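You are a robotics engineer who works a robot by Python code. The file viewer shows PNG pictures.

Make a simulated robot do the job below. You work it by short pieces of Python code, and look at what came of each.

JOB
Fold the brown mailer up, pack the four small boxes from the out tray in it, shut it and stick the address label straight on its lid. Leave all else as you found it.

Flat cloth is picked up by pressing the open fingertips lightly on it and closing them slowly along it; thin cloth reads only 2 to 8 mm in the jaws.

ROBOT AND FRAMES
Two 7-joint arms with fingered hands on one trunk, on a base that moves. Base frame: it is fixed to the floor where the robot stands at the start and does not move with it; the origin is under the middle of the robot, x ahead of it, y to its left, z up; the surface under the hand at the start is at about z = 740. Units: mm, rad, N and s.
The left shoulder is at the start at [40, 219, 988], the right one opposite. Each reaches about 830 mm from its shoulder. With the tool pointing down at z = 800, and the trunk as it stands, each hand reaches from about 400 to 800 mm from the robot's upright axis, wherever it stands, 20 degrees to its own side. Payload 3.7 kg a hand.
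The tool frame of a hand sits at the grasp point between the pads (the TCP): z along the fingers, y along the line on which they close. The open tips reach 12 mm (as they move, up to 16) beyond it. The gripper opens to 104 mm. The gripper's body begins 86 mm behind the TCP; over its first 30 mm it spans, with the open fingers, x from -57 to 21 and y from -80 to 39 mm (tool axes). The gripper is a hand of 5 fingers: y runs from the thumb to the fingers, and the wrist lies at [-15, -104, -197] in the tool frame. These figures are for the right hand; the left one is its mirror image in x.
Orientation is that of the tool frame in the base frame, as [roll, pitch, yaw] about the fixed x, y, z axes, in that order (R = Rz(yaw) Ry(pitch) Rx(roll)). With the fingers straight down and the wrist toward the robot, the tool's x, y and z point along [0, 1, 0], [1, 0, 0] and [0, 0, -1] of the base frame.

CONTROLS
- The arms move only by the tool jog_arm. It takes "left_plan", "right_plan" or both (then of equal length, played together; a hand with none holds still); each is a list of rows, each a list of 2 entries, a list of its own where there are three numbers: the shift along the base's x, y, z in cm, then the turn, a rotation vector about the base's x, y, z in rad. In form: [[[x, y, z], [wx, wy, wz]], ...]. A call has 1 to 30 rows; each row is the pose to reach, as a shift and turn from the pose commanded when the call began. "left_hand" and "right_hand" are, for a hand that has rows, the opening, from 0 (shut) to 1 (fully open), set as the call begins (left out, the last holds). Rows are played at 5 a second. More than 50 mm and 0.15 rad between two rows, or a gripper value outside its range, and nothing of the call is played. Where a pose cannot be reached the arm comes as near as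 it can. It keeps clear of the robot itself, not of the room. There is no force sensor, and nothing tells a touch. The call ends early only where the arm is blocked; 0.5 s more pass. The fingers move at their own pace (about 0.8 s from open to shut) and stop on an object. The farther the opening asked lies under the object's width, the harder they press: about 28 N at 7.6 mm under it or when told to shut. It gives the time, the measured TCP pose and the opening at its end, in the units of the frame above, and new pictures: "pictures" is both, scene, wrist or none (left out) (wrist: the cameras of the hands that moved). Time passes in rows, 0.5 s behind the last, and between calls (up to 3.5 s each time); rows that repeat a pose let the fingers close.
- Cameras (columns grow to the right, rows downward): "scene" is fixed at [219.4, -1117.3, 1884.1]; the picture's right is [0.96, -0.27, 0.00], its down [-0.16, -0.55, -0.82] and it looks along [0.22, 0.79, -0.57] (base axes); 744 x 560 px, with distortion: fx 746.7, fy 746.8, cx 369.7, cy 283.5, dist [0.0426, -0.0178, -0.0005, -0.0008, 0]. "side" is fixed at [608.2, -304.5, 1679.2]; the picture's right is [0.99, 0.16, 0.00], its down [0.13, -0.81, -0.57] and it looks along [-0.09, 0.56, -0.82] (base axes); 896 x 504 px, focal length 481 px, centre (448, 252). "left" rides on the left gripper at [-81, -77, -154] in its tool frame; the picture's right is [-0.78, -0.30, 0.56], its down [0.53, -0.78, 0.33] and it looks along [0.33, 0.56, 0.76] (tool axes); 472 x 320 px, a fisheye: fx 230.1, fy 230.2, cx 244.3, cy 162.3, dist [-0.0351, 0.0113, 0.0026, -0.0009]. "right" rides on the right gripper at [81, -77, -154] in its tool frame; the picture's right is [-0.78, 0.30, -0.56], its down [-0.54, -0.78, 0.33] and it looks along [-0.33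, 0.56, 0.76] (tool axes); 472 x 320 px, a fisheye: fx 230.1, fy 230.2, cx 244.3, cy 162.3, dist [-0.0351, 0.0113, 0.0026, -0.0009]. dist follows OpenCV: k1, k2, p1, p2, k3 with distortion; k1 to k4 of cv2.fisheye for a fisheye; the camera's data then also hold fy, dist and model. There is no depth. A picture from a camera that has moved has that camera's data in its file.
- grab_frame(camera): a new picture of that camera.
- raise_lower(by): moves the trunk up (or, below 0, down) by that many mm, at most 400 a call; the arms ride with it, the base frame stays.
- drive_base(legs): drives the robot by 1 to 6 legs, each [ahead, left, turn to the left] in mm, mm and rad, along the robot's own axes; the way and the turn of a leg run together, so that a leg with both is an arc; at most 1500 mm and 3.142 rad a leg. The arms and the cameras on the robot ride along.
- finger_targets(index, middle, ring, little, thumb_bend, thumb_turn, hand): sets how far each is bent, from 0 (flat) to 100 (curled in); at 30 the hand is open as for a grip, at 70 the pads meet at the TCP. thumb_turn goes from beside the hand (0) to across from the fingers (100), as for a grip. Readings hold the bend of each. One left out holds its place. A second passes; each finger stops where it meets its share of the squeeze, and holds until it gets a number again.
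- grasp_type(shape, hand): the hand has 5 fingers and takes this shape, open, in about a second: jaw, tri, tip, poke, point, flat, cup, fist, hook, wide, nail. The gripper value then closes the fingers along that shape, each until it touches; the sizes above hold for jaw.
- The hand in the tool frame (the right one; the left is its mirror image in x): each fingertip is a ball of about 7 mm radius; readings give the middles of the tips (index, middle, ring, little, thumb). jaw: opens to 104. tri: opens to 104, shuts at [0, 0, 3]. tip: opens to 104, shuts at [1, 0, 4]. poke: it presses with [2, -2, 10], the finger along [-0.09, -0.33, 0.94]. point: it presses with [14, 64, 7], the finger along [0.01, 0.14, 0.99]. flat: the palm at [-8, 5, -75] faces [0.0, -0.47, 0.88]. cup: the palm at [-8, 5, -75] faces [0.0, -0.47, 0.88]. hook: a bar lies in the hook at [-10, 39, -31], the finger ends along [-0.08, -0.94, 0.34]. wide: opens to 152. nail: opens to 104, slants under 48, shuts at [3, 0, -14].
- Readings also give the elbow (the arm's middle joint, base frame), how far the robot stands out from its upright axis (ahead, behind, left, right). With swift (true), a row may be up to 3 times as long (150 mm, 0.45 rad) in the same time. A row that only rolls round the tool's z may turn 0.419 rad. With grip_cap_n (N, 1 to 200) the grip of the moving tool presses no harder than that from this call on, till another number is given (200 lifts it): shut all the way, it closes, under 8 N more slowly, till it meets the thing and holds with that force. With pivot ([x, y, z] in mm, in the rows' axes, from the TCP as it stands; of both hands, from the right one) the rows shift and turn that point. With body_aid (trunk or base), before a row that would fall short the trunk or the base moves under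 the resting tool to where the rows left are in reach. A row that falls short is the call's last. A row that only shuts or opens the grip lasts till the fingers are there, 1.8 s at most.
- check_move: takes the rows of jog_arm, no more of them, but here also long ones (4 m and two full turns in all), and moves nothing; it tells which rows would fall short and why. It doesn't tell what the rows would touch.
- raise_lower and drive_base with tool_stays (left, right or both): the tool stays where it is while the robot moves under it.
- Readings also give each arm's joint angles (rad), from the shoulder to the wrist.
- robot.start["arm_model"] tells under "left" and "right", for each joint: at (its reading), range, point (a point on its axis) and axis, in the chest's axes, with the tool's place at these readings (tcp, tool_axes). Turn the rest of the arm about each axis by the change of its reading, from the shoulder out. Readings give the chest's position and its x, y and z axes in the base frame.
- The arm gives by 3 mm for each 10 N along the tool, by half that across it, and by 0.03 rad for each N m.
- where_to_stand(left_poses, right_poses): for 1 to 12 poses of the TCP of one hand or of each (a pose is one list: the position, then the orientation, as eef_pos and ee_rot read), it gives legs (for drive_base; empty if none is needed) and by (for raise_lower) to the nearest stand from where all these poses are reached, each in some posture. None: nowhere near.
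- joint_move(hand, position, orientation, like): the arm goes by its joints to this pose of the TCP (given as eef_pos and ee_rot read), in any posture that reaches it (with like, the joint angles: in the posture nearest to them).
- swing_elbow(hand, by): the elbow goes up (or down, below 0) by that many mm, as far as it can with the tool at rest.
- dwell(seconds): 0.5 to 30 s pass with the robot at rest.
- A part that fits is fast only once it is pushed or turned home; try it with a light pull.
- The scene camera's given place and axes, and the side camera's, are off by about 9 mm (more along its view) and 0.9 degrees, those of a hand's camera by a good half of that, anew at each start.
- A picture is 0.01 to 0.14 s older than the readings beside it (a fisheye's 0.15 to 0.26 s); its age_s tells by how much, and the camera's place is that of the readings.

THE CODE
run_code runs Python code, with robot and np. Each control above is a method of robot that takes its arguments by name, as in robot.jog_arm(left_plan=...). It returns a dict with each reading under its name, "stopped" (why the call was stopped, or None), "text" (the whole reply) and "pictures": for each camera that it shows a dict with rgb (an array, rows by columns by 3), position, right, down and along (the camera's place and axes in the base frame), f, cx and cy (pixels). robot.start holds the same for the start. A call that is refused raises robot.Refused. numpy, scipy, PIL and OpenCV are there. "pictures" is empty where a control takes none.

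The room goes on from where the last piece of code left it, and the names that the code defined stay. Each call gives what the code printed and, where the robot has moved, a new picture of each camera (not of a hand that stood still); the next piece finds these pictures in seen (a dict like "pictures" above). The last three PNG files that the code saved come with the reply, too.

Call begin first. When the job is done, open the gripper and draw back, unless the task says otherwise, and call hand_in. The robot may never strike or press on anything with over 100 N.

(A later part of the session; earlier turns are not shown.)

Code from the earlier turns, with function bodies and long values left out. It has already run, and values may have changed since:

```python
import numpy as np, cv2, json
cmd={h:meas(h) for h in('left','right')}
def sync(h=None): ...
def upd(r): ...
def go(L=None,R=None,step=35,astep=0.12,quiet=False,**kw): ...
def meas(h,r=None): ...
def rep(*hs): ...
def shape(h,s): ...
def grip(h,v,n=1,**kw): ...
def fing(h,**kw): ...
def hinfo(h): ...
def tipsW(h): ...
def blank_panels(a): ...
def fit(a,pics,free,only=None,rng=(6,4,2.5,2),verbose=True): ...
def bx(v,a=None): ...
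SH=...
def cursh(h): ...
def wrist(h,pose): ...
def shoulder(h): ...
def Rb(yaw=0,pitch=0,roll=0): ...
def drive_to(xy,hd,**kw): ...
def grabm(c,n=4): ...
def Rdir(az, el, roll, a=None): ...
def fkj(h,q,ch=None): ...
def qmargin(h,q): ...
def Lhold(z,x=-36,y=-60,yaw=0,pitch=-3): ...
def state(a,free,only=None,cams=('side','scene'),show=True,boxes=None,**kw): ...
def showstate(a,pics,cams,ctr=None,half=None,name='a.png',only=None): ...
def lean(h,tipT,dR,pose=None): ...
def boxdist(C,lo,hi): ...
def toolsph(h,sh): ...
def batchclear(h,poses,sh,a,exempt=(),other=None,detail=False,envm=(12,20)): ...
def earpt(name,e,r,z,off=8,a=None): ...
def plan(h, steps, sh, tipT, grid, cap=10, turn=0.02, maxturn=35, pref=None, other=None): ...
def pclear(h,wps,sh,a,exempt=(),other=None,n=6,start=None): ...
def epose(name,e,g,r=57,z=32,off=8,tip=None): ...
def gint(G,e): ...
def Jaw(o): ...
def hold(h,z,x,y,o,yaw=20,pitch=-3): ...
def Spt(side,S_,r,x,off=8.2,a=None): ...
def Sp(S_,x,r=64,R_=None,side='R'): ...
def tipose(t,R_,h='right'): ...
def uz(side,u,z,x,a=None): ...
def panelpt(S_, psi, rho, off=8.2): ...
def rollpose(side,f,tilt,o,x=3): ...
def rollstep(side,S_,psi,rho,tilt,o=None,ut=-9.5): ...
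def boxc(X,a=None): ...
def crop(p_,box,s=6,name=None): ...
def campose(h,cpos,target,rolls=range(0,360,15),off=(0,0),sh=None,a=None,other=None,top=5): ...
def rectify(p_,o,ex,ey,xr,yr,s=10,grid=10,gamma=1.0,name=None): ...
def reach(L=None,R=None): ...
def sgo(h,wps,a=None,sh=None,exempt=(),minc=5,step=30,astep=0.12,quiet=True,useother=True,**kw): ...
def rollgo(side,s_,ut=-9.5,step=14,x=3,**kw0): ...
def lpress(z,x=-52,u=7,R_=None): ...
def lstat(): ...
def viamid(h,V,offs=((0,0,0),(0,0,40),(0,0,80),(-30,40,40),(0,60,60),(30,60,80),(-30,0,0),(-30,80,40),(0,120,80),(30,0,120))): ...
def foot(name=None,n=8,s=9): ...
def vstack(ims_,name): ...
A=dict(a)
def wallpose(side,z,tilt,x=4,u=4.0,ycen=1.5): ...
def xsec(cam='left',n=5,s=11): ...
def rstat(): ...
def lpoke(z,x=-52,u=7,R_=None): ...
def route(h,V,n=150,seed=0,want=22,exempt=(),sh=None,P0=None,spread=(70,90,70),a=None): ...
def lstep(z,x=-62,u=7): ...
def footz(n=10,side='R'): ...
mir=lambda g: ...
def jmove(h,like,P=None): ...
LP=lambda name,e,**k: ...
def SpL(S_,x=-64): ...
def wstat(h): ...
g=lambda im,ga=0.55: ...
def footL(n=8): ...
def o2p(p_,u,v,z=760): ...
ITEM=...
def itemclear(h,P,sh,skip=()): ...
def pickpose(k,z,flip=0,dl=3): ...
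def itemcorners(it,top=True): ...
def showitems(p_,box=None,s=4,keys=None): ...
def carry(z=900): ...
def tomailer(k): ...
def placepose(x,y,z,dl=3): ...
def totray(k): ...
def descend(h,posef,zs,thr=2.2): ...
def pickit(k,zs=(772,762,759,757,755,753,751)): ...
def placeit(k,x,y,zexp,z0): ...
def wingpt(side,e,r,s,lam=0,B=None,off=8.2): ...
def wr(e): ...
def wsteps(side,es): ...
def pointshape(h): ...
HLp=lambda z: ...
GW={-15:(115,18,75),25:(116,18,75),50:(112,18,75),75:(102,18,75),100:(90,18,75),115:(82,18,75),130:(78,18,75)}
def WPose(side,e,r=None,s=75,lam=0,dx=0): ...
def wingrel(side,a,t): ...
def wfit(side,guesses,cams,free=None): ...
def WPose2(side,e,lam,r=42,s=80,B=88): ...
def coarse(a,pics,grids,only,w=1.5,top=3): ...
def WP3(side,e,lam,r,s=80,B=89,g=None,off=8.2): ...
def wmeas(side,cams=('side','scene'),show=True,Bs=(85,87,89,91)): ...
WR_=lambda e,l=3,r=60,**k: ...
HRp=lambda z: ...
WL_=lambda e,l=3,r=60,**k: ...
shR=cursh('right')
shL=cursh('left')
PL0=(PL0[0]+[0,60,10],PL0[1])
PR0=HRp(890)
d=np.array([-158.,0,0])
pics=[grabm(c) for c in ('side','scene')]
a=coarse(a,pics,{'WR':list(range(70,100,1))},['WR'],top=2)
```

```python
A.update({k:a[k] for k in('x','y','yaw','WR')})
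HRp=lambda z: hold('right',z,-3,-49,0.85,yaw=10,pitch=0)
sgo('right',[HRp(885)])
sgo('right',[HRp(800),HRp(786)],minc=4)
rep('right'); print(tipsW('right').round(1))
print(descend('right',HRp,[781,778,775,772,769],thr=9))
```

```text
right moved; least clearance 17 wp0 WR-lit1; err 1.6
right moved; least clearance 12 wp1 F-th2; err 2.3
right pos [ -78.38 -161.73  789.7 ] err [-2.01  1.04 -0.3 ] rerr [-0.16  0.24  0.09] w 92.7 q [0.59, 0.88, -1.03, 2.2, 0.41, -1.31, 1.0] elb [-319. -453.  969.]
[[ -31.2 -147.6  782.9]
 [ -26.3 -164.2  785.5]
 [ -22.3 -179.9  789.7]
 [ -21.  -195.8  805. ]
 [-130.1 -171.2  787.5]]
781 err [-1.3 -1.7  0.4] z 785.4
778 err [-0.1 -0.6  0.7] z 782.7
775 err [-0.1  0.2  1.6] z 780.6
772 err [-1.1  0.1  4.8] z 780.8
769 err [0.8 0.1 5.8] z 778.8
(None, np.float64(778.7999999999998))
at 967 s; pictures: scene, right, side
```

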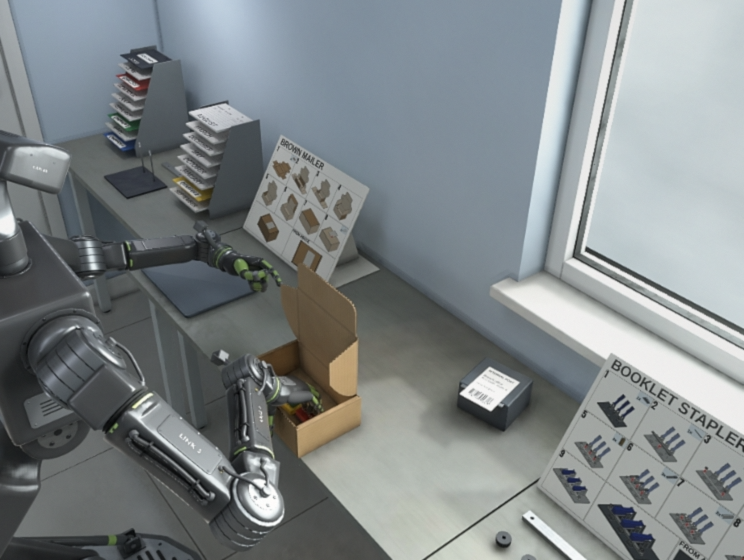

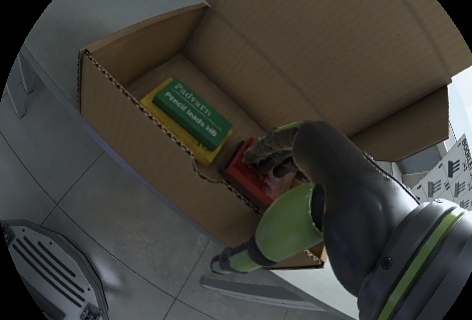

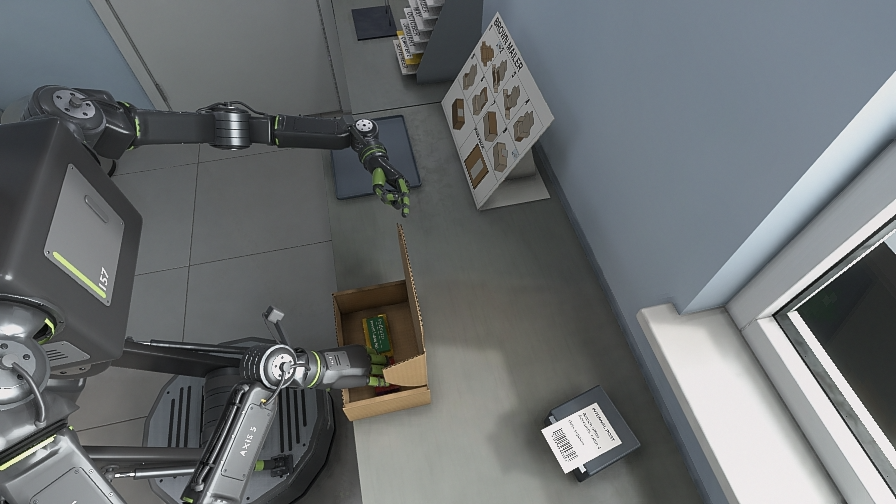

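```python
go(R=[HRp(767.5)],quiet=True,step=12)
ex=(('WL','idx3'),('WL','idx2'))
sgo('left',[(WL_(-15,0,60)[0]+[0,25,3],WL_(-15,0,60)[1]),WL_(-12,0,60)],exempt=())
print(tipsW('left')[0], wingpt('L',-12,60,78,0,B=89))
go(L=[WL_(*x) for x in [(0,1,61),(8,5,61),(16,9,61),(24,12,61),(34,13,61),(46,12,60)]],step=8,astep=0.06,quiet=True)
rep('left','right')
a=wmeas('L',Bs=(89,))
```

```text
left moved; least clearance 13 wp1 WL-idx3; err 1.1
[ 79.74  47.66 896.75] [ 80.06  47.1  898.32]
left pos [-40.21  70.47 859.9 ] err [ 2.06  2.02 -1.45] rerr [-0.14  0.14  0.13] w 30.9 q [0.48, 0.67, -0.72, 1.46, 2.33, -0.89, -0.44] elb [-318.  407.  921.]
right pos [ -74.38 -161.2   778.9 ] err [1.99 1.58 7.4 ] rerr [ 0.02 -1.83  0.09] w 90.4 q [0.55, 0.88, -1.03, 2.18, 0.34, -1.26, 1.01] elb [-324. -450.  966.]
[(np.float32(0.213), (89, 12)), (np.float32(0.21), (89, 13))]
[(np.float32(0.238), (43,)), (np.float32(0.238), (44,))]
{'x': -19.5, 'y': -116.1, 'yaw': -0.9, 'B': 89.0, 'lid': 12.0, 'WL': 43.0} tip r,s,off [60.5 76.4  7.2]
at 972 s; pictures: scene, left, side, a.png
```

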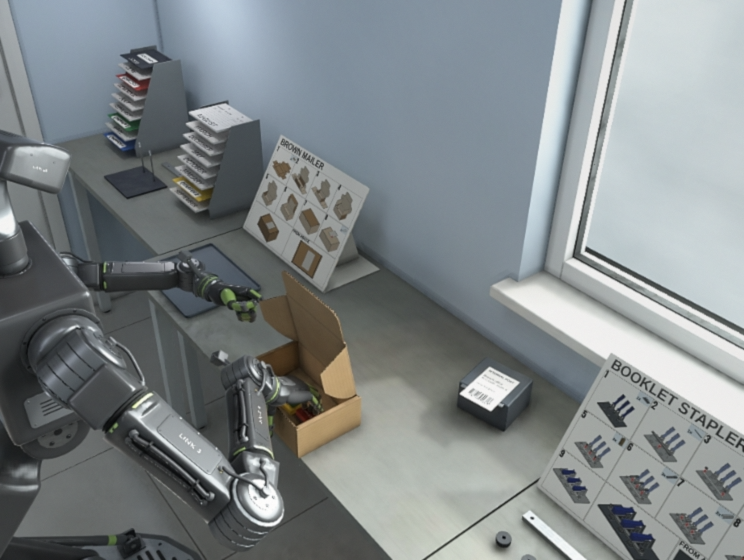

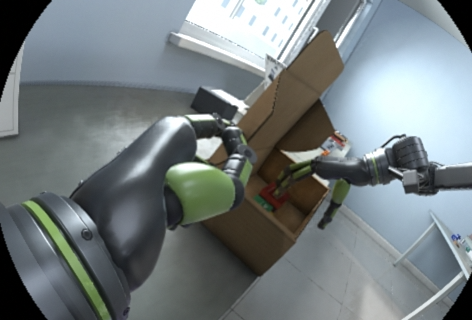

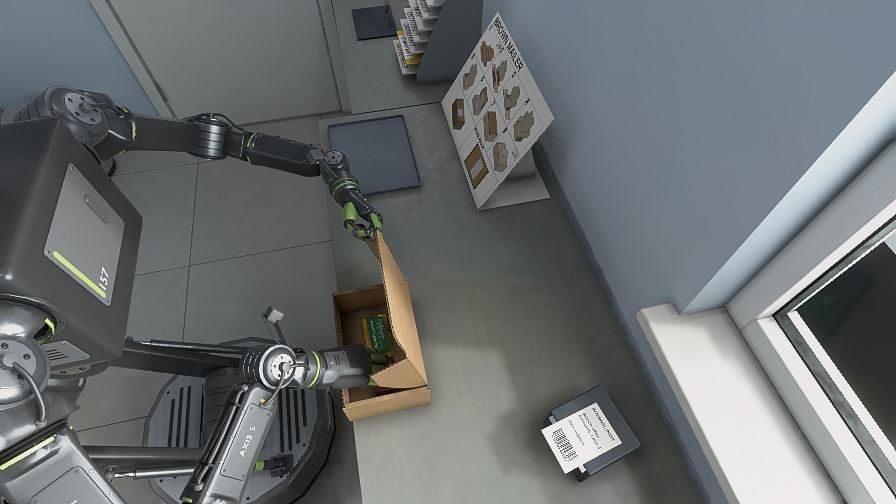

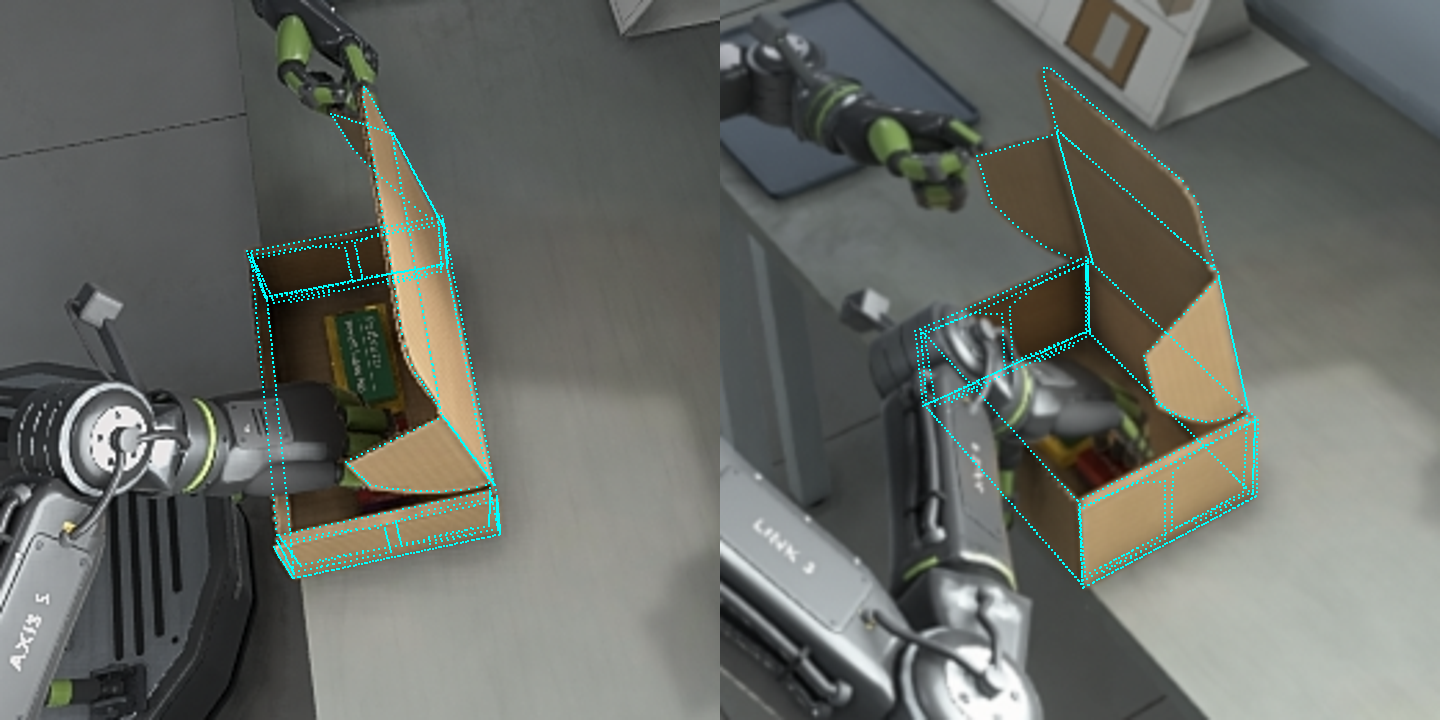

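```python
A.update({k:a[k] for k in('x','y','yaw')})
go(L=[WL_(*x) for x in [(58,10,60),(70,8,60),(80,6,60),(92,4,60)]],step=8,astep=0.06,quiet=True)
rep('left','right')
a=wmeas('L',Bs=(89,))
```

```text
left pos [-57.18  11.41 865.2 ] err [ 2.62  1.4  -1.47] rerr [-0.27 -0.08  0.23] w 30.6 q [0.37, 0.73, -0.88, 1.83, 2.14, -0.22, -0.23] elb [-351.  419.  919.]
right pos [ -73.31 -161.74  780.4 ] err [3.06 1.03 8.9 ] rerr [ 0.01 -2.07  0.09] w 90.1 q [0.55, 0.88, -1.03, 2.18, 0.34, -1.25, 1.01] elb [-324. -450.  963.]
[(np.float32(0.242), (89, 4)), (np.float32(0.237), (89, 5))]
[(np.float32(0.287), (95,)), (np.float32(0.286), (94,))]
{'x': -20.1, 'y': -116.4, 'yaw': -0.9, 'B': 89.0, 'lid': 4.0, 'WL': 95.0} tip r,s,off [54.  75.5 13.9]
at 974 s; pictures: scene, left, side, a.png
```

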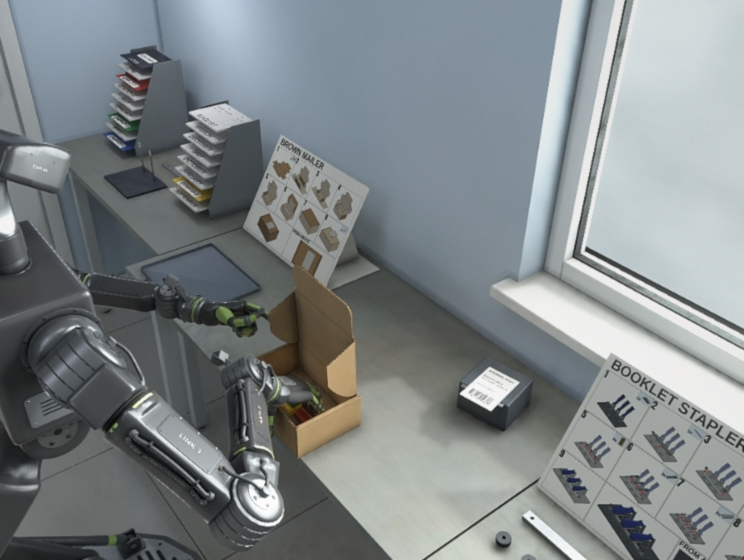

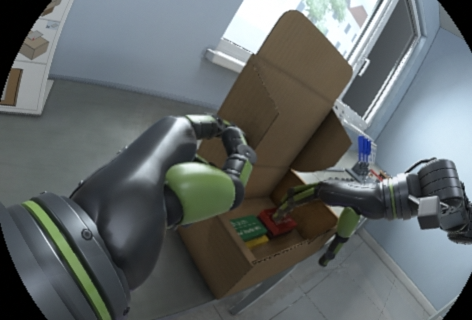

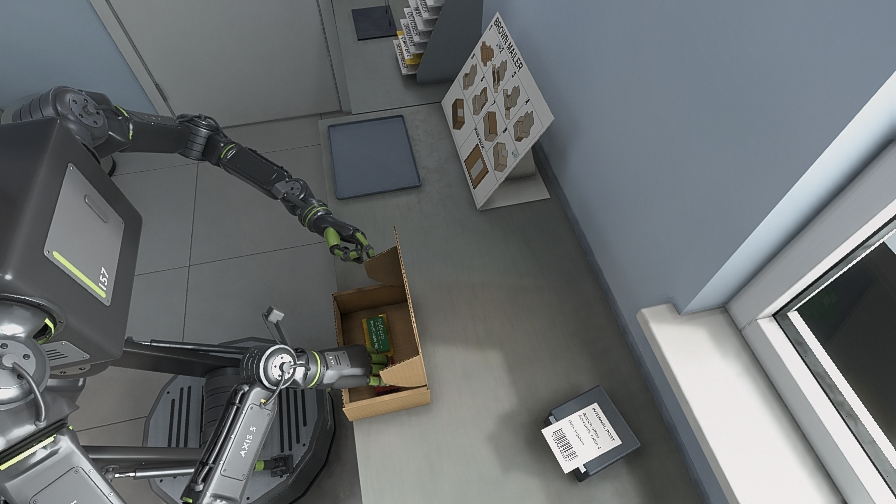

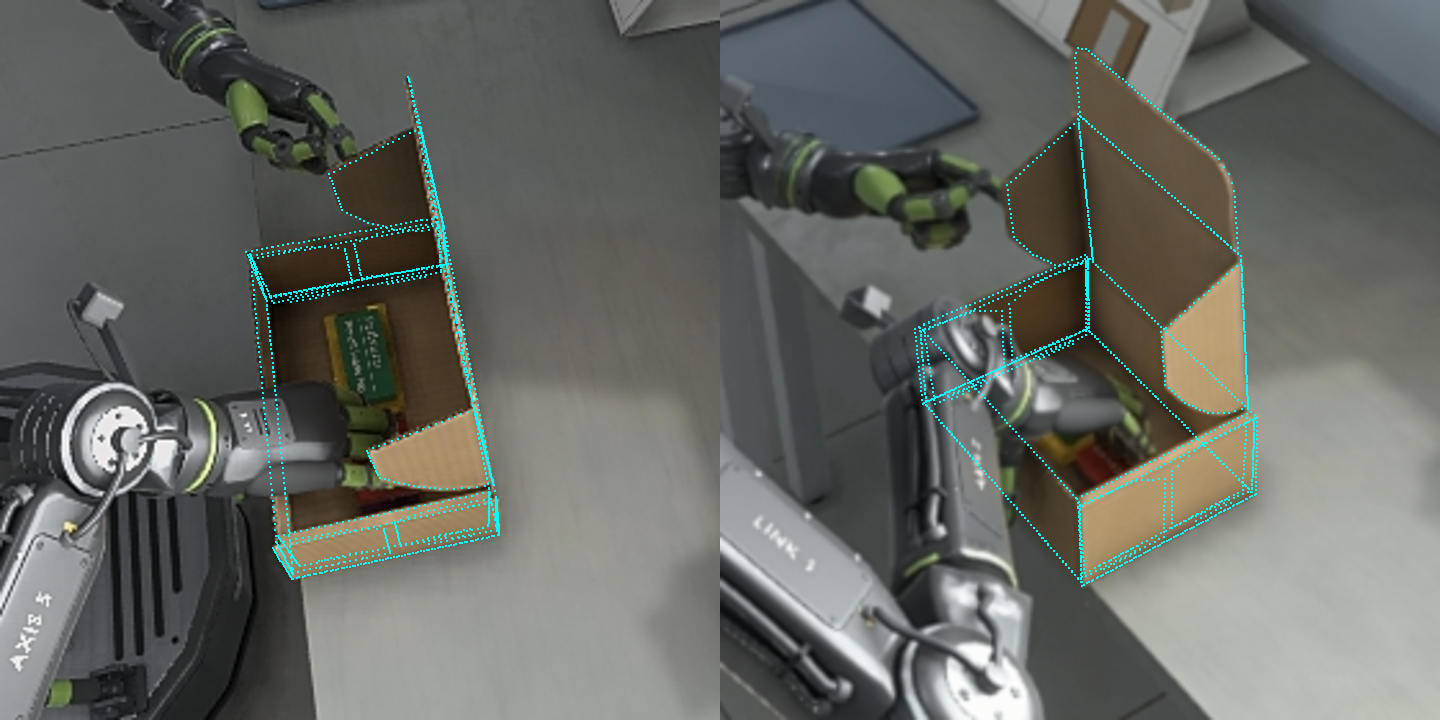

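```python
b,w=batchclear('left',[WL_(e,3,59) for e in (100,110,123,130)],cursh('left'),dict(A,lid=3,WL=130),(),(meas('right'),cursh('right')),True); print(b,w)
go(L=[WL_(*x) for x in [(102,3,59),(112,3,59),(123,3,59)]],step=8,astep=0.06,quiet=True)
rep('left')
a1=wmeas('L',cams=('side','scene','right'),Bs=(89,),show=False)
go(L=[WL_(*x) for x in [(110,3,59),(95,3,59),(80,3,59),(62,3,60)]],step=10,astep=0.08,quiet=True)
a=wmeas('L',cams=('side','scene','right'),Bs=(89,))
```

```text
[27.88 19.39  7.04 -0.01] ['WL-idx3' 'WL-idx3' 'WL-idx3' 'WL-idx3']
left pos [-54.59 -34.32 867.1 ] err [-0.31  1.02 -0.9 ] rerr [-0.19  0.06  0.05] w 30.5 q [0.64, 0.71, -1.36, 1.94, 2.28, 0.43, -0.28] elb [-294.  410.  944.]
[(np.float32(0.287), (89, 1)), (np.float32(0.28), (89, 2))]
[(np.float32(0.317), (125,)), (np.float32(0.315), (124,))]
{'x': -21.1, 'y': -115.5, 'yaw': -0.4, 'B': 89.0, 'lid': 1.0, 'WL': 125.0} tip r,s,off [56.8 75.4 11.4]
[(np.float32(0.285), (89, 1)), (np.float32(0.269), (89, 2))]
[(np.float32(0.303), (82,)), (np.float32(0.303), (86,))]
{'x': -21.3, 'y': -115.6, 'yaw': -0.5, 'B': 89.0, 'lid': 1.0, 'WL': 82.0} tip r,s,off [50.9 75.9 28.5]
at 979 s; pictures: scene, left, side, a.png
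```

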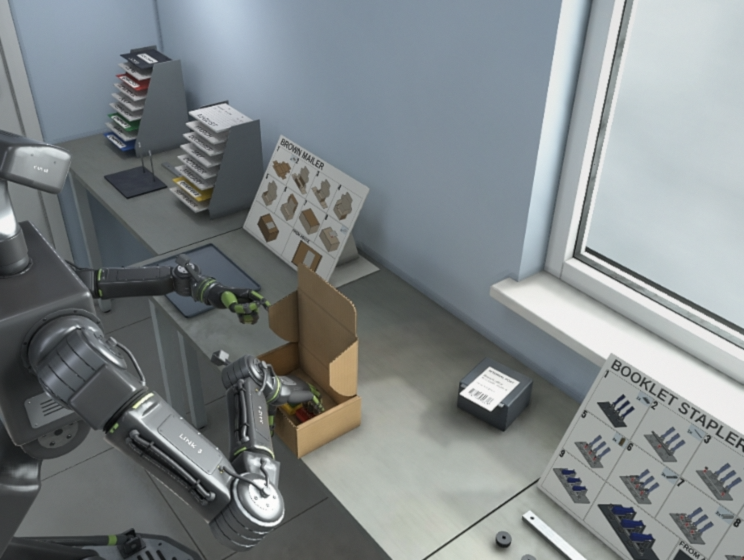

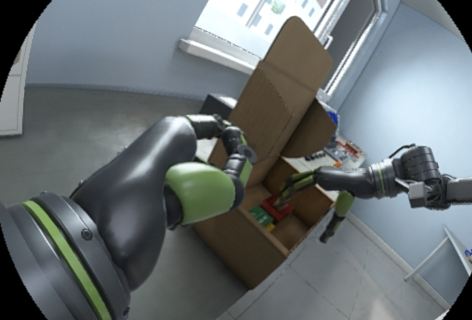

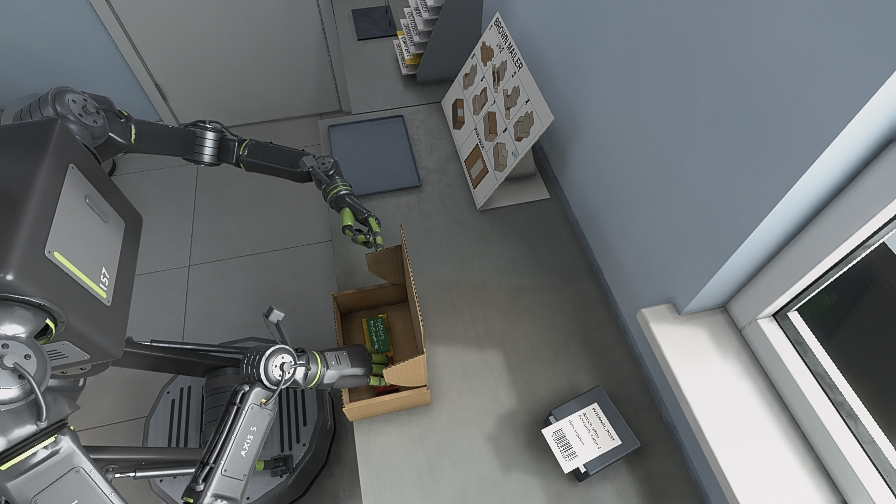

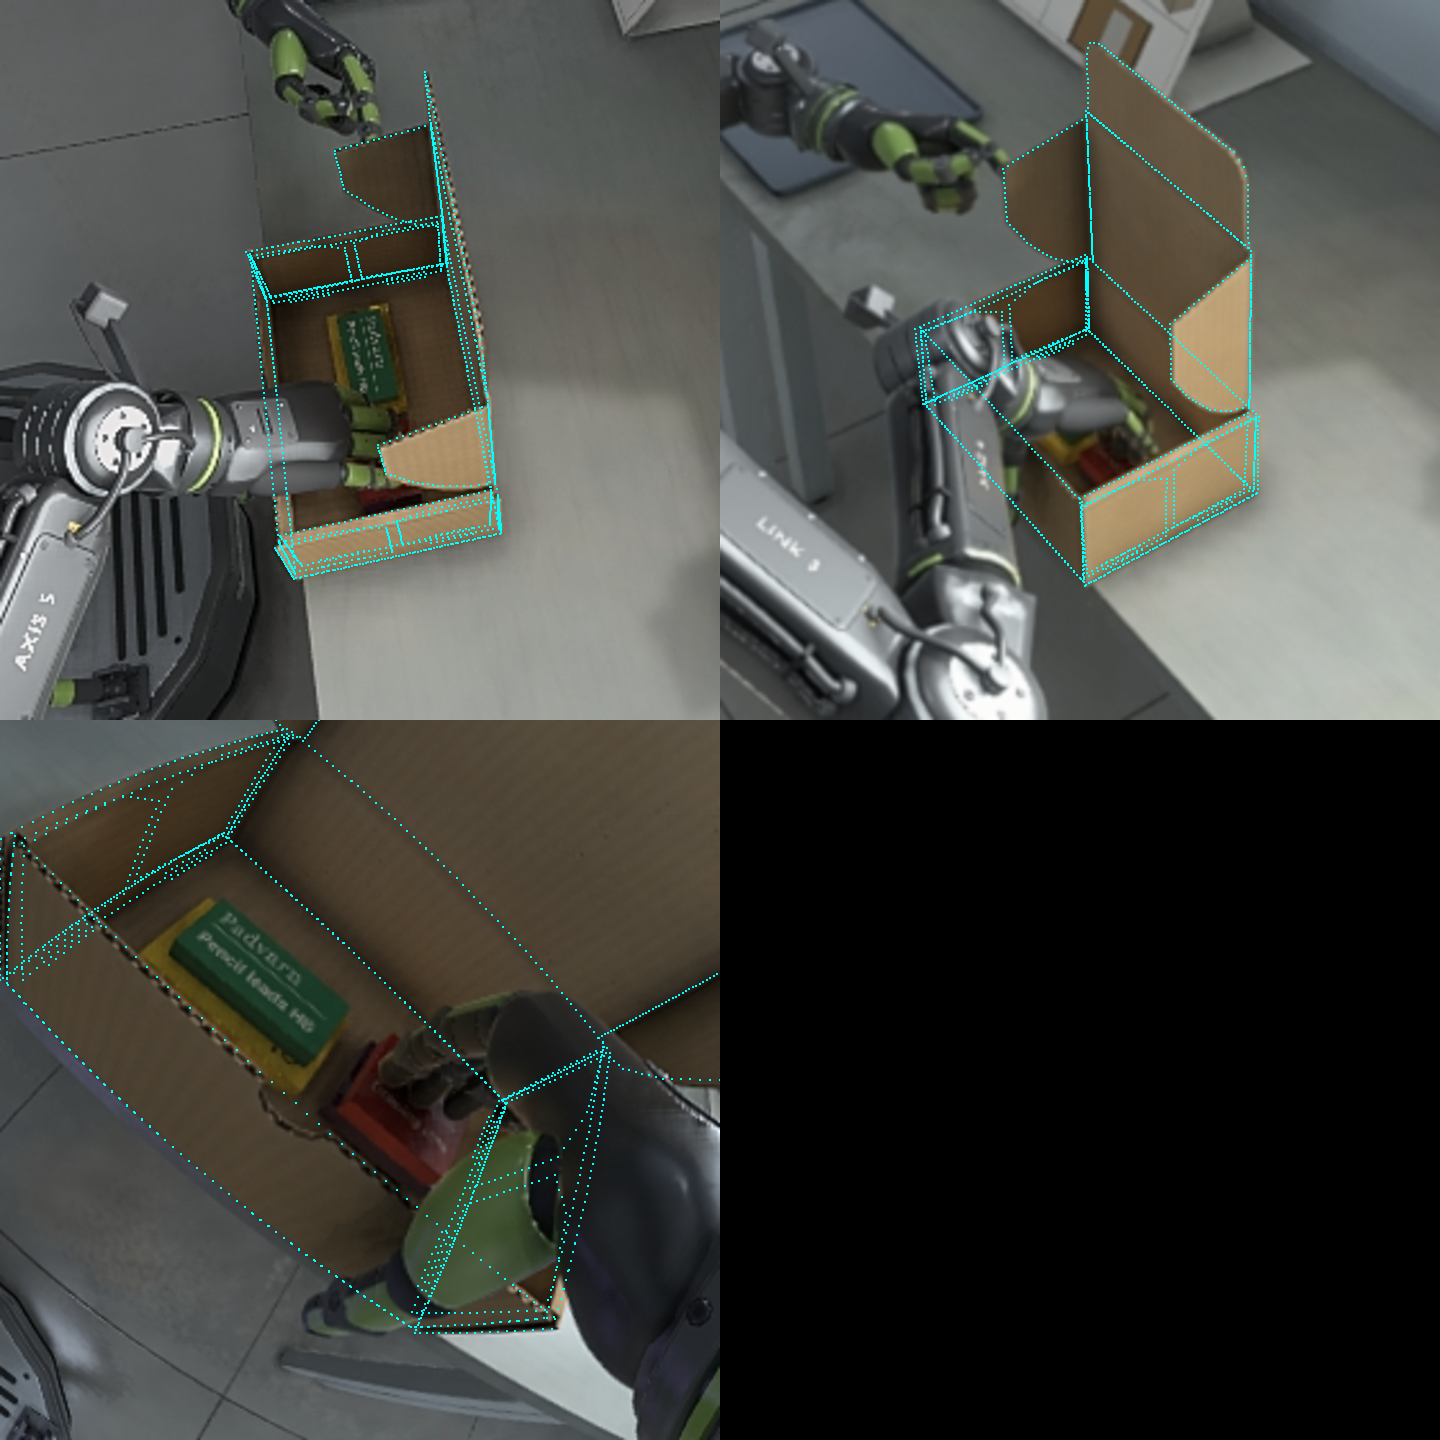

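```python
A.update({k:a[k] for k in('x','y','yaw')})
go(L=[WL_(*x) for x in [(80,3,59),(95,3,59),(110,3,59),(120,3,59),(127,3,59)]],step=8,astep=0.06,quiet=True)
rep('left')
go(L=[WL_(*x) for x in [(110,3,59),(95,3,59),(80,3,59),(62,3,60)]],step=10,astep=0.08,quiet=True)
A['WL']=86
p,R_=cmd['left']
sgo('left',[(p+[-10,50,10],R_)],minc=3)
sgo('right',[HRp(790),HRp(885)],minc=-20)
a=wmeas('L',cams=('side','scene','right'),Bs=(89,))
```

```text
left pos [-53.36 -40.33 866.7 ] err [ 1.34 -0.51 -1.36] rerr [-0.21  0.02  0.3 ] w 30.5 q [0.75, 0.7, -1.52, 1.95, 2.24, 0.56, -0.18] elb [-278.  410.  958.]
left moved; least clearance 35 wp0 WL-idx3; err 2.9
right moved; least clearance 7 wp0 F-th1; err 3.0
[(np.float32(0.263), (89, 1)), (np.float32(0.252), (89, 2))]
[(np.float32(0.33), (91,)), (np.float32(0.328), (90,))]
{'x': -20.3, 'y': -114.8, 'yaw': -0.7, 'B': 89.0, 'lid': 1.0, 'WL': 91.0} tip r,s,off [61.2 84.  85.7]
at 988 s; pictures: scene, right, left, side, a.png
```

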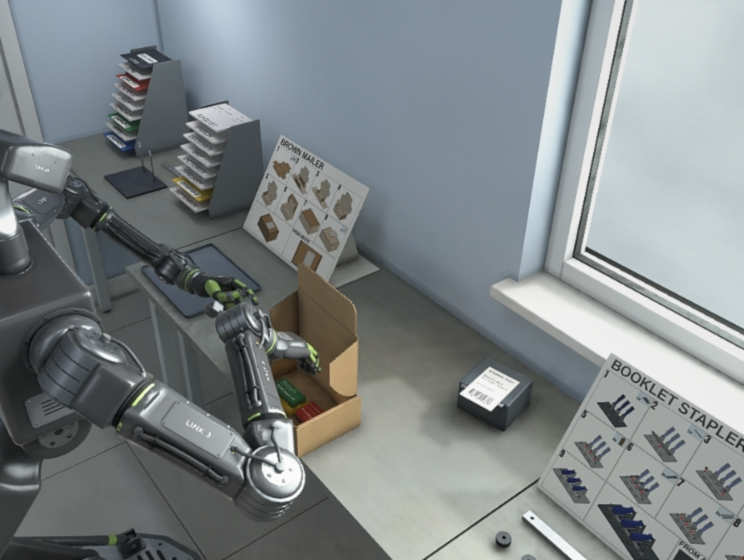

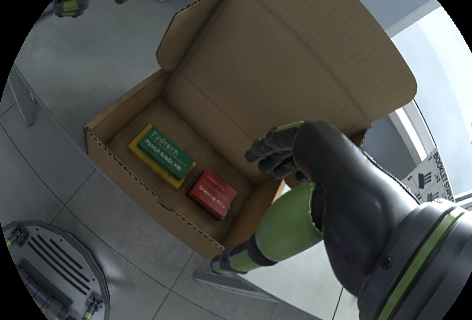

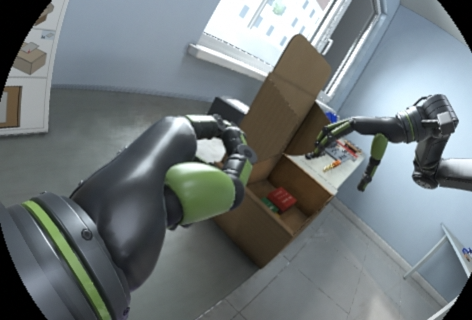

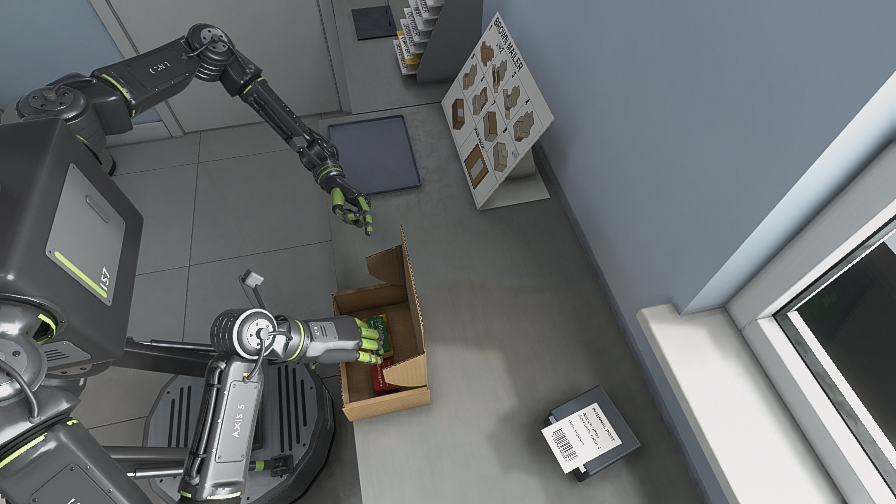

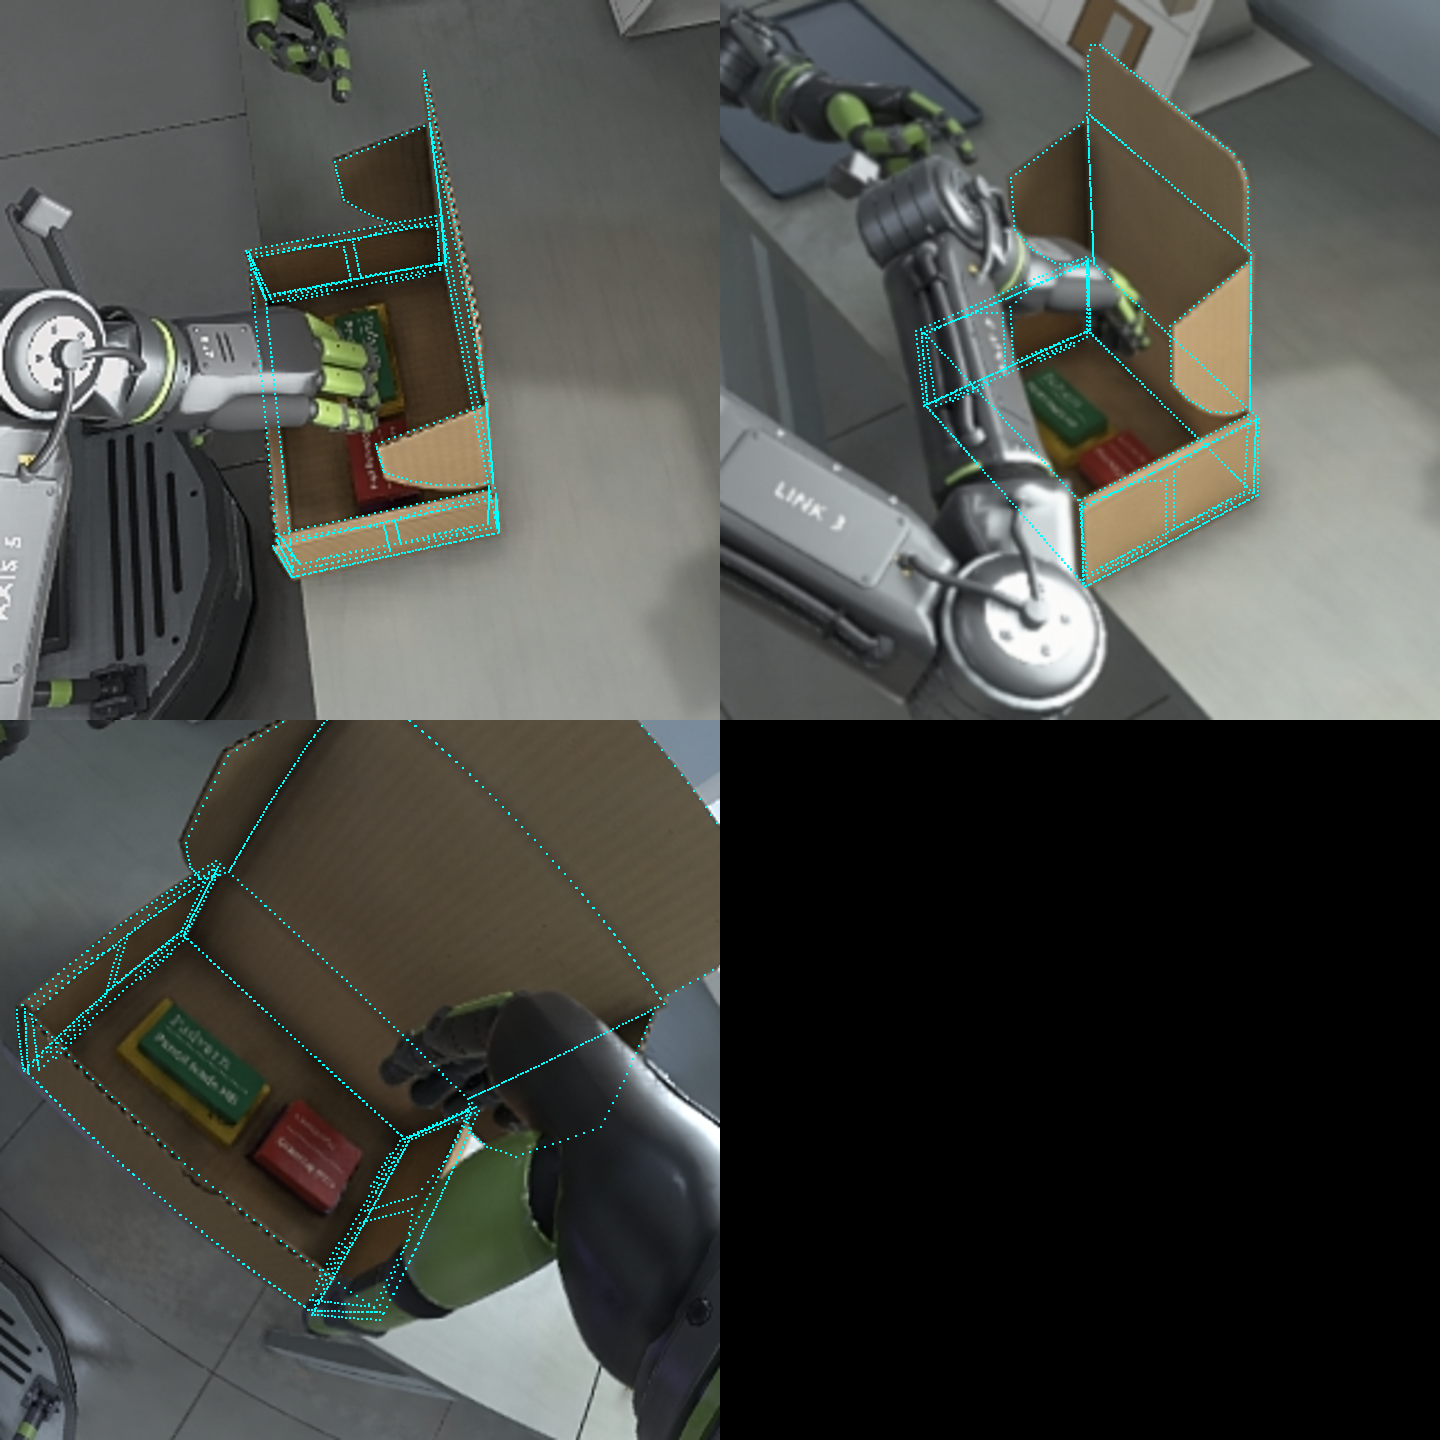

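```python
pics=[grabm(c) for c in ('side','scene')]
a=fit(dict(A),pics,['x','y','yaw'],only=['base','F','SR','SL','PR','PL'],verbose=False)
print({k:round(float(a[k]),1) for k in('x','y','yaw')})
A.update({k:a[k] for k in('x','y','yaw')}); A['WL']=88; A['WR']=87; A['T']=0
def tuckpt(lam,T,r,y,off=0,B=89):
    h0=np.array([76.7+78.7*np.cos(np.radians(B)),0,1+78.7*np.sin(np.radians(B))]); t=np.radians(B+lam); t2=np.radians(B+lam+T)
    return bx(h0+149.5*np.array([np.cos(t),0,np.sin(t)])+r*np.array([np.cos(t2),0,np.sin(t2)])+off*np.array([np.sin(t2),0,-np.cos(t2)])+[0,y,0])
def lidpt(lam,s,y,off=0,B=89):
    h0=np.array([76.7+78.7*np.cos(np.radians(B)),0,1+78.7*np.sin(np.radians(B))]); t=np.radians(B+lam)
    return bx(h0+s*np.array([np.cos(t),0,np.sin(t)])+off*np.array([np.sin(t),0,-np.cos(t)])+[0,y,0])
print(tuckpt(1,0,73,0), blank_panels(A)['T'][4:6].mean(0))
print(list(SH.keys()))
print(cursh('left'), Jaw(1))
```

```text
{'x': -20.3, 'y': -116.4, 'yaw': -0.2}
[  57.78 -116.67 1043.19] [  57.78 -116.67 1043.29]
['point', 'flat', 'jaw1', 'jaw0', 'poke', 'nail', 'tip1', 'tip0', 'wide', 'tri0', 'pointT', 'pointS', 'pointL']
[[ 14.2  63.1   0.8]
 [ -9.7  -6.7 -56.7]
 [-24.9 -10.3 -62.9]
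 [-36.7 -11.1 -64.9]
 [ 24.1  36.7 -36.1]] [[  6  59   3]
 [-11  59   4]
 [-28  60   0]
 [-43  57 -19]
 [  0 -60   2]]
at 988 s; pictures: none, as the robot has not moved
```

```python
shB=Jaw(1).astype(float).copy(); shB[4]=cursh('left')[4]
tipB=shB[0]*[-1,1,1]
SHT0=np.array(SH['tri0']); print(SHT0)
def P1(lam,T,lag,y=35,r=60):
    R_=Rb(0,-(lam+T-1-lag),0); return (tuckpt(lam,T,r,y)-R_@np.array([0,0,3.]),R_)
path1=[(1,0,-10),(2,10,-12),(4,20,-10),(7,35,-5),(10,50,0),(12,65,6),(14,80,12),(15,95,18),(15,103,22)]
res=[]
for rob_y in (3,):
  for az in (-80,-90,-100,-110,-120):
    for el in (10,20,30,40):
        for roll in (-50,-65,-80,-95):
            for yb in (55,70):
                R_=Rdir(az,el,roll); P=(bx([86.5,yb,67])-R_@tipB,R_)
                b,w=batchclear('left',[P],shB,dict(A,lid=15,T=95),(('B','idx3'),('B','mid3'),('B','ring3'),('B','rng3')),None,True)
                tp=(shB*[-1,1,1])@R_.T+P[0]-bx([0,0,0])
                dw=np.linalg.norm(wrist('left',P)-shoulder('left'))
                res.append((b[0],w[0],az,el,roll,yb,dw,tp[1,0],tp[2,0],tp[1,2]))
res.sort(key=lambda t:-t[0])
for r_ in [r_ for r_ in res if r_[6]<600 and r_[7]>85][:25]: print([round(x,1) if not isinstance(x,str) else x for x in r_])
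print(toolsph('left',shB)[2][::6])
```

```text
[[  9   7   4]
 [ -9   7   4]
 [-25  -8 -56]
 [-36  -9 -62]
 [  0  -8   3]]
[np.float64(-0.4), 'WL-th3', -120, 10, -95, 70, np.float64(565.4), np.float64(86.5), np.float64(89.5), np.float64(50.1)]
[np.float64(-2.6), 'WL-th3', -120, 20, -80, 70, np.float64(576.6), np.float64(91.7), np.float64(99.9), np.float64(50.9)]
[np.float64(-4.2), 'WL-th3', -110, 10, -95, 70, np.float64(529.9), np.float64(86.0), np.float64(88.0), np.float64(50.1)]
[np.float64(-4.8), 'WL-th3', -120, 20, -95, 70, np.float64(544.5), np.float64(87.9), np.float64(92.3), np.float64(50.7)]
[np.float64(-4.9), 'SL-th2', -120, 30, -65, 70, np.float64(594.3), np.float64(96.4), np.float64(108.9), np.float64(53.2)]
[np.float64(-5.5), 'table-wrist', -120, 10, -80, 70, np.float64(597.1), np.float64(90.3), np.float64(97.1), np.float64(50.3)]
[np.float64(-6.8), 'WL-th3', -110, 20, -80, 70, np.float64(540.5), np.float64(91.2), np.float64(98.1), np.float64(50.9)]
[np.float64(-6.9), 'WL-th3', -120, 30, -80, 70, np.float64(555.4), np.float64(93.1), np.float64(102.4), np.float64(52.0)]
[np.float64(-7.3), 'lid-th3', -120, 40, -65, 70, np.float64(572.5), np.float64(97.6), np.float64(110.9), np.float64(54.6)]
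[np.float64(-7.3), 'WL-th3', -110, 40, -50, 70, np.float64(576.0), np.float64(99.6), np.float64(114.4), np.float64(56.4)]
[np.float64(-7.5), 'WL-th2', -100, 10, -95, 70, np.float64(498.5), np.float64(85.6), np.float64(86.4), np.float64(50.1)]
[np.float64(-8.0), 'PL-th2', -110, 30, -65, 70, np.float64(556.9), np.float64(95.9), np.float64(107.2), np.float64(53.2)]
[np.float64(-8.0), 'SL-th1', -100, 20, -80, 55, np.float64(509.4), np.float64(90.4), np.float64(96.0), np.float64(50.9)]
[np.float64(-8.1), 'WL-th3', -110, 30, -80, 70, np.float64(519.2), np.float64(92.1), np.float64(99.9), np.float64(52.0)]
[np.float64(-8.2), 'WL-th2', -110, 20, -95, 55, np.float64(510.2), np.float64(87.0), np.float64(89.8), np.float64(50.7)]
[np.float64(-8.3), 'WL-th2', -120, 40, -95, 70, np.float64(503.6), np.float64(90.6), np.float64(97.2), np.float64(53.4)]
[np.float64(-8.3), 'WL-th2', -120, 10, -95, 55, np.float64(565.9), np.float64(86.4), np.float64(89.4), np.float64(50.1)]
[np.float64(-8.4), 'WL-th2', -110, 10, -95, 55, np.float64(530.7), np.float64(86.0), np.float64(87.9), np.float64(50.1)]
[np.float64(-8.4), 'WL-th3', -120, 30, -95, 70, np.float64(523.7), np.float64(89.3), np.float64(94.9), np.float64(51.8)]
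[np.float64(-8.4), 'WL-th2', -110, 40, -65, 55, np.float64(535.8), np.float64(96.6), np.float64(108.6), np.float64(54.6)]
[np.float64(-8.4), 'WL-th3', -110, 40, -65, 70, np.float64(535.0), np.float64(96.6), np.float64(108.6), np.float64(54.6)]
[np.float64(-8.4), 'WL-th2', -100, 40, -80, 70, np.float64(468.1), np.float64(91.4), np.float64(97.7), np.float64(53.5)]
[np.float64(-8.4), 'PL-th3', -110, 30, -50, 70, np.float64(598.9), np.float64(99.0), np.float64(113.3), np.float64(55.2)]
[np.float64(-8.5), 'WL-th2', -120, 40, -65, 55, np.float64(573.1), np.float64(97.5), np.float64(110.9), np.float64(54.6)]
[np.float64(-8.6), 'WL-th2', -100, 20, -95, 70, np.float64(477.9), np.float64(86.2), np.float64(87.4), np.float64(50.7)]
['idx1' 'idx1' 'idx2' 'idx3' 'mid1' 'mid1' 'mid2' 'ring1' 'ring1' 'ring2' 'ring3' 'lit1' 'lit2' 'th1' 'th1' 'th2' 'th3' 'palm' 'palm' 'palm' 'palm' 'palm' 'palm' 'palm' 'flange' 'flange' 'flange'
 'flange' 'flange' 'flange' 'flange' 'flange' 'flange' 'flange' 'cam' 'stalk' 'stalk']
at 988 s; pictures: none, as the robot has not moved
```

```python
for k in ('flat','point','pointT','pointS','pointL','poke','wide'): print(k,np.round(SH[k]).tolist())
shB=Jaw(1).astype(float).copy(); shB[4]=np.array(SH['flat'])[4]
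shoL=np.array([-341,301,1143.])
res=[]
for az in (-90,-100,-110,-120,-130):
    for el in (5,15,25,35):
        for roll in (-60,-70,-80,-90,-100):
            for yb in (50,65):
                R_=Rdir(az,el,roll); P=(bx([86.5,yb,67])-R_@tipB,R_)
                b=999;w=''
                for a_ in (dict(A,lid=1,T=0),dict(A,lid=15,T=95),dict(A,lid=62,T=104)):
                    b_,w_=batchclear('left',[P],shB,a_,(('B','idx3'),('B','mid3'),('B','ring3'),('lid','idx3')),None,True)
                    if b_[0]<b: b,w=b_[0],w_[0]
                tp=(shB*[-1,1,1])@R_.T+P[0]-bx([0,0,0])
                dw=np.linalg.norm(wrist('left',P)-shoL)
                res.append((b,w,az,el,roll,yb,dw,tp[1,0],tp[2,0],tp[1,2]))
res.sort(key=lambda t:-t[0])
for r_ in [r_ for r_ in res if r_[6]<580 and 85<r_[7]<90][:20]: print([round(float(x),1) if not isinstance(x,str) else x for x in r_])
```

```text
flat [[12.0, 97.0, -25.0], [-10.0, 106.0, -19.0], [-33.0, 98.0, -24.0], [-55.0, 75.0, -37.0], [41.0, 56.0, -47.0]]
point [[14.0, 63.0, 1.0], [-10.0, -8.0, -58.0], [-25.0, -10.0, -63.0], [-37.0, -10.0, -67.0], [18.0, 31.0, -27.0]]
pointT [[14.0, 63.0, -0.0], [-10.0, -7.0, -57.0], [-25.0, -10.0, -62.0], [-37.0, -10.0, -67.0], [105.0, -35.0, -67.0]]
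pointS [[14.0, 63.0, -0.0], [-10.0, -7.0, -57.0], [-25.0, -10.0, -62.0], [-37.0, -10.0, -67.0], [37.0, 40.0, -45.0]]
pointL [[14.0, 62.0, 0.0], [-9.0, -7.0, -57.0], [-25.0, -10.0, -61.0], [-36.0, -9.0, -64.0], [22.0, 36.0, -35.0]]
poke [[2.0, 5.0, 3.0], [-8.0, -5.0, -45.0], [-24.0, -7.0, -52.0], [-39.0, -9.0, -57.0], [10.0, -1.0, -39.0]]
wide [[7, 82, -13], [-12, 80, -11], [-29, 76, -12], [-47, 68, -27], [0, -82, -11]]
[5.9, 'B-idx2', -130.0, 15.0, -100.0, 65.0, 500.7, 86.6, 90.5, 50.6]
[5.8, 'B-idx2', -130.0, 15.0, -90.0, 65.0, 520.0, 88.9, 95.0, 50.3]
[5.4, 'lid-th2', -130.0, 15.0, -100.0, 50.0, 503.8, 86.6, 90.4, 50.6]
[4.5, 'lid-th2', -130.0, 15.0, -90.0, 50.0, 522.9, 88.9, 95.0, 50.3]
[3.4, 'B-idx2', -120.0, 15.0, -100.0, 65.0, 466.9, 85.9, 88.3, 50.6]
[3.4, 'lid-th2', -130.0, 25.0, -100.0, 65.0, 478.7, 88.5, 93.9, 51.4]
[1.7, 'lid-th2', -120.0, 15.0, -90.0, 65.0, 486.1, 88.5, 93.5, 50.3]
[-0.5, 'table-palm', -110.0, 5.0, -90.0, 65.0, 480.7, 86.9, 89.7, 50.0]
[-0.5, 'table-palm', -120.0, 5.0, -90.0, 50.0, 512.1, 86.9, 90.5, 50.0]
[-0.5, 'table-palm', -120.0, 5.0, -90.0, 65.0, 509.1, 87.0, 90.6, 50.0]
[-0.5, 'table-palm', -130.0, 5.0, -90.0, 50.0, 544.7, 87.0, 91.3, 50.0]
[-0.5, 'table-palm', -130.0, 5.0, -90.0, 65.0, 542.0, 87.0, 91.3, 50.0]
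[-1.9, 'lid-th2', -130.0, 25.0, -100.0, 50.0, 482.4, 88.4, 93.9, 51.4]
[-3.3, 'lid-th2', -110.0, 15.0, -90.0, 65.0, 456.7, 87.9, 91.7, 50.3]
[-3.4, 'lid-th2', -110.0, 15.0, -100.0, 65.0, 437.9, 85.1, 86.1, 50.6]
[-3.6, 'lid-th2', -120.0, 25.0, -100.0, 65.0, 446.0, 87.3, 91.0, 51.4]
[-4.4, 'lid-th2', -120.0, 15.0, -100.0, 50.0, 470.4, 85.8, 88.3, 50.6]
[-4.7, 'lid-th2', -120.0, 25.0, -90.0, 65.0, 463.9, 89.9, 96.2, 51.2]
[-5.4, 'lid-th2', -120.0, 15.0, -90.0, 50.0, 489.3, 88.4, 93.4, 50.3]
[-6.6, 'WL-th3', -100.0, 15.0, -90.0, 65.0, 433.9, 87.3, 89.8, 50.3]
at 988 s; pictures: none, as the robot has not moved
```

```python
for h in ('left','right'):
    P=meas(h); ps=[(P[0]+[-dx,0,0],P[1]) for dx in range(0,100,10)]
    b,w=batchclear(h,ps,cursh(h),A,(),None,True); print(h,b.min().round(),w[b.argmin()])
upd(robot.drive_base(legs=[[-200,0,0]])); sync()
drive_to((-680,100),-20)
shape('left','flat'); hinfo('left')
fing('left',index=30,middle=30,ring=30,little=30); upd(robot.dwell(seconds=0.5)); hinfo('left')
shape('right','tri'); grip('right',0.4,3); hinfo('right')
rep('left','right')
```

```text
left 68.0 tray-wrist
right 23.0 WR-lit1
robot (array([-680.23,  100.25]), np.float64(-20.209239276068267)) chest [-676.64   99.   1143.1 ]
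left flat w 0.0 bend [1.0, 6.0, 8.0, 16.0, 33.0, 12.0] tips [[-11.3, 94.2, -22.3], [11.5, 97.8, -12.0], [32.0, 89.1, -15.1], [55.3, 66.7, -27.1], [-40.6, 57.8, -46.9]]
left fingers w 45.1 bend [31.0, 30.0, 30.0, 31.0, 32.0, 13.0] tips [[-5.4, 56.9, 2.9], [11.2, 59.4, 3.8], [26.6, 59.7, -0.3], [47.9, 55.9, -18.1], [-39.4, 57.2, -45.3]]
right tri w 39.8 bend [54.0, 54.0, 95.0, 96.0, 54.0, 100.0] tips [[8.0, 26.8, 3.9], [-9.3, 27.9, 4.5], [-25.1, -6.9, -54.7], [-36.5, -8.2, -62.5], [0.3, -28.6, 2.8]]
left pos [-233.95   41.75  876.1 ] err [1.07 1.29 0.2 ] rerr [-0.07 -0.01  0.16] w 45.0 q [1.34, 0.94, -2.08, 1.61, 0.61, 0.73, 1.73] elb [-300.  454. 1089.]
right pos [-350.04 -195.51  890.5 ] err [0.28 0.43 0.  ] rerr [-0.09  0.14  0.11] w 39.8 q [0.79, 0.88, -0.91, 2.34, 0.67, -1.56, 0.99] elb [-648. -395. 1002.]
at 998 s; pictures: scene, right, left, side
```

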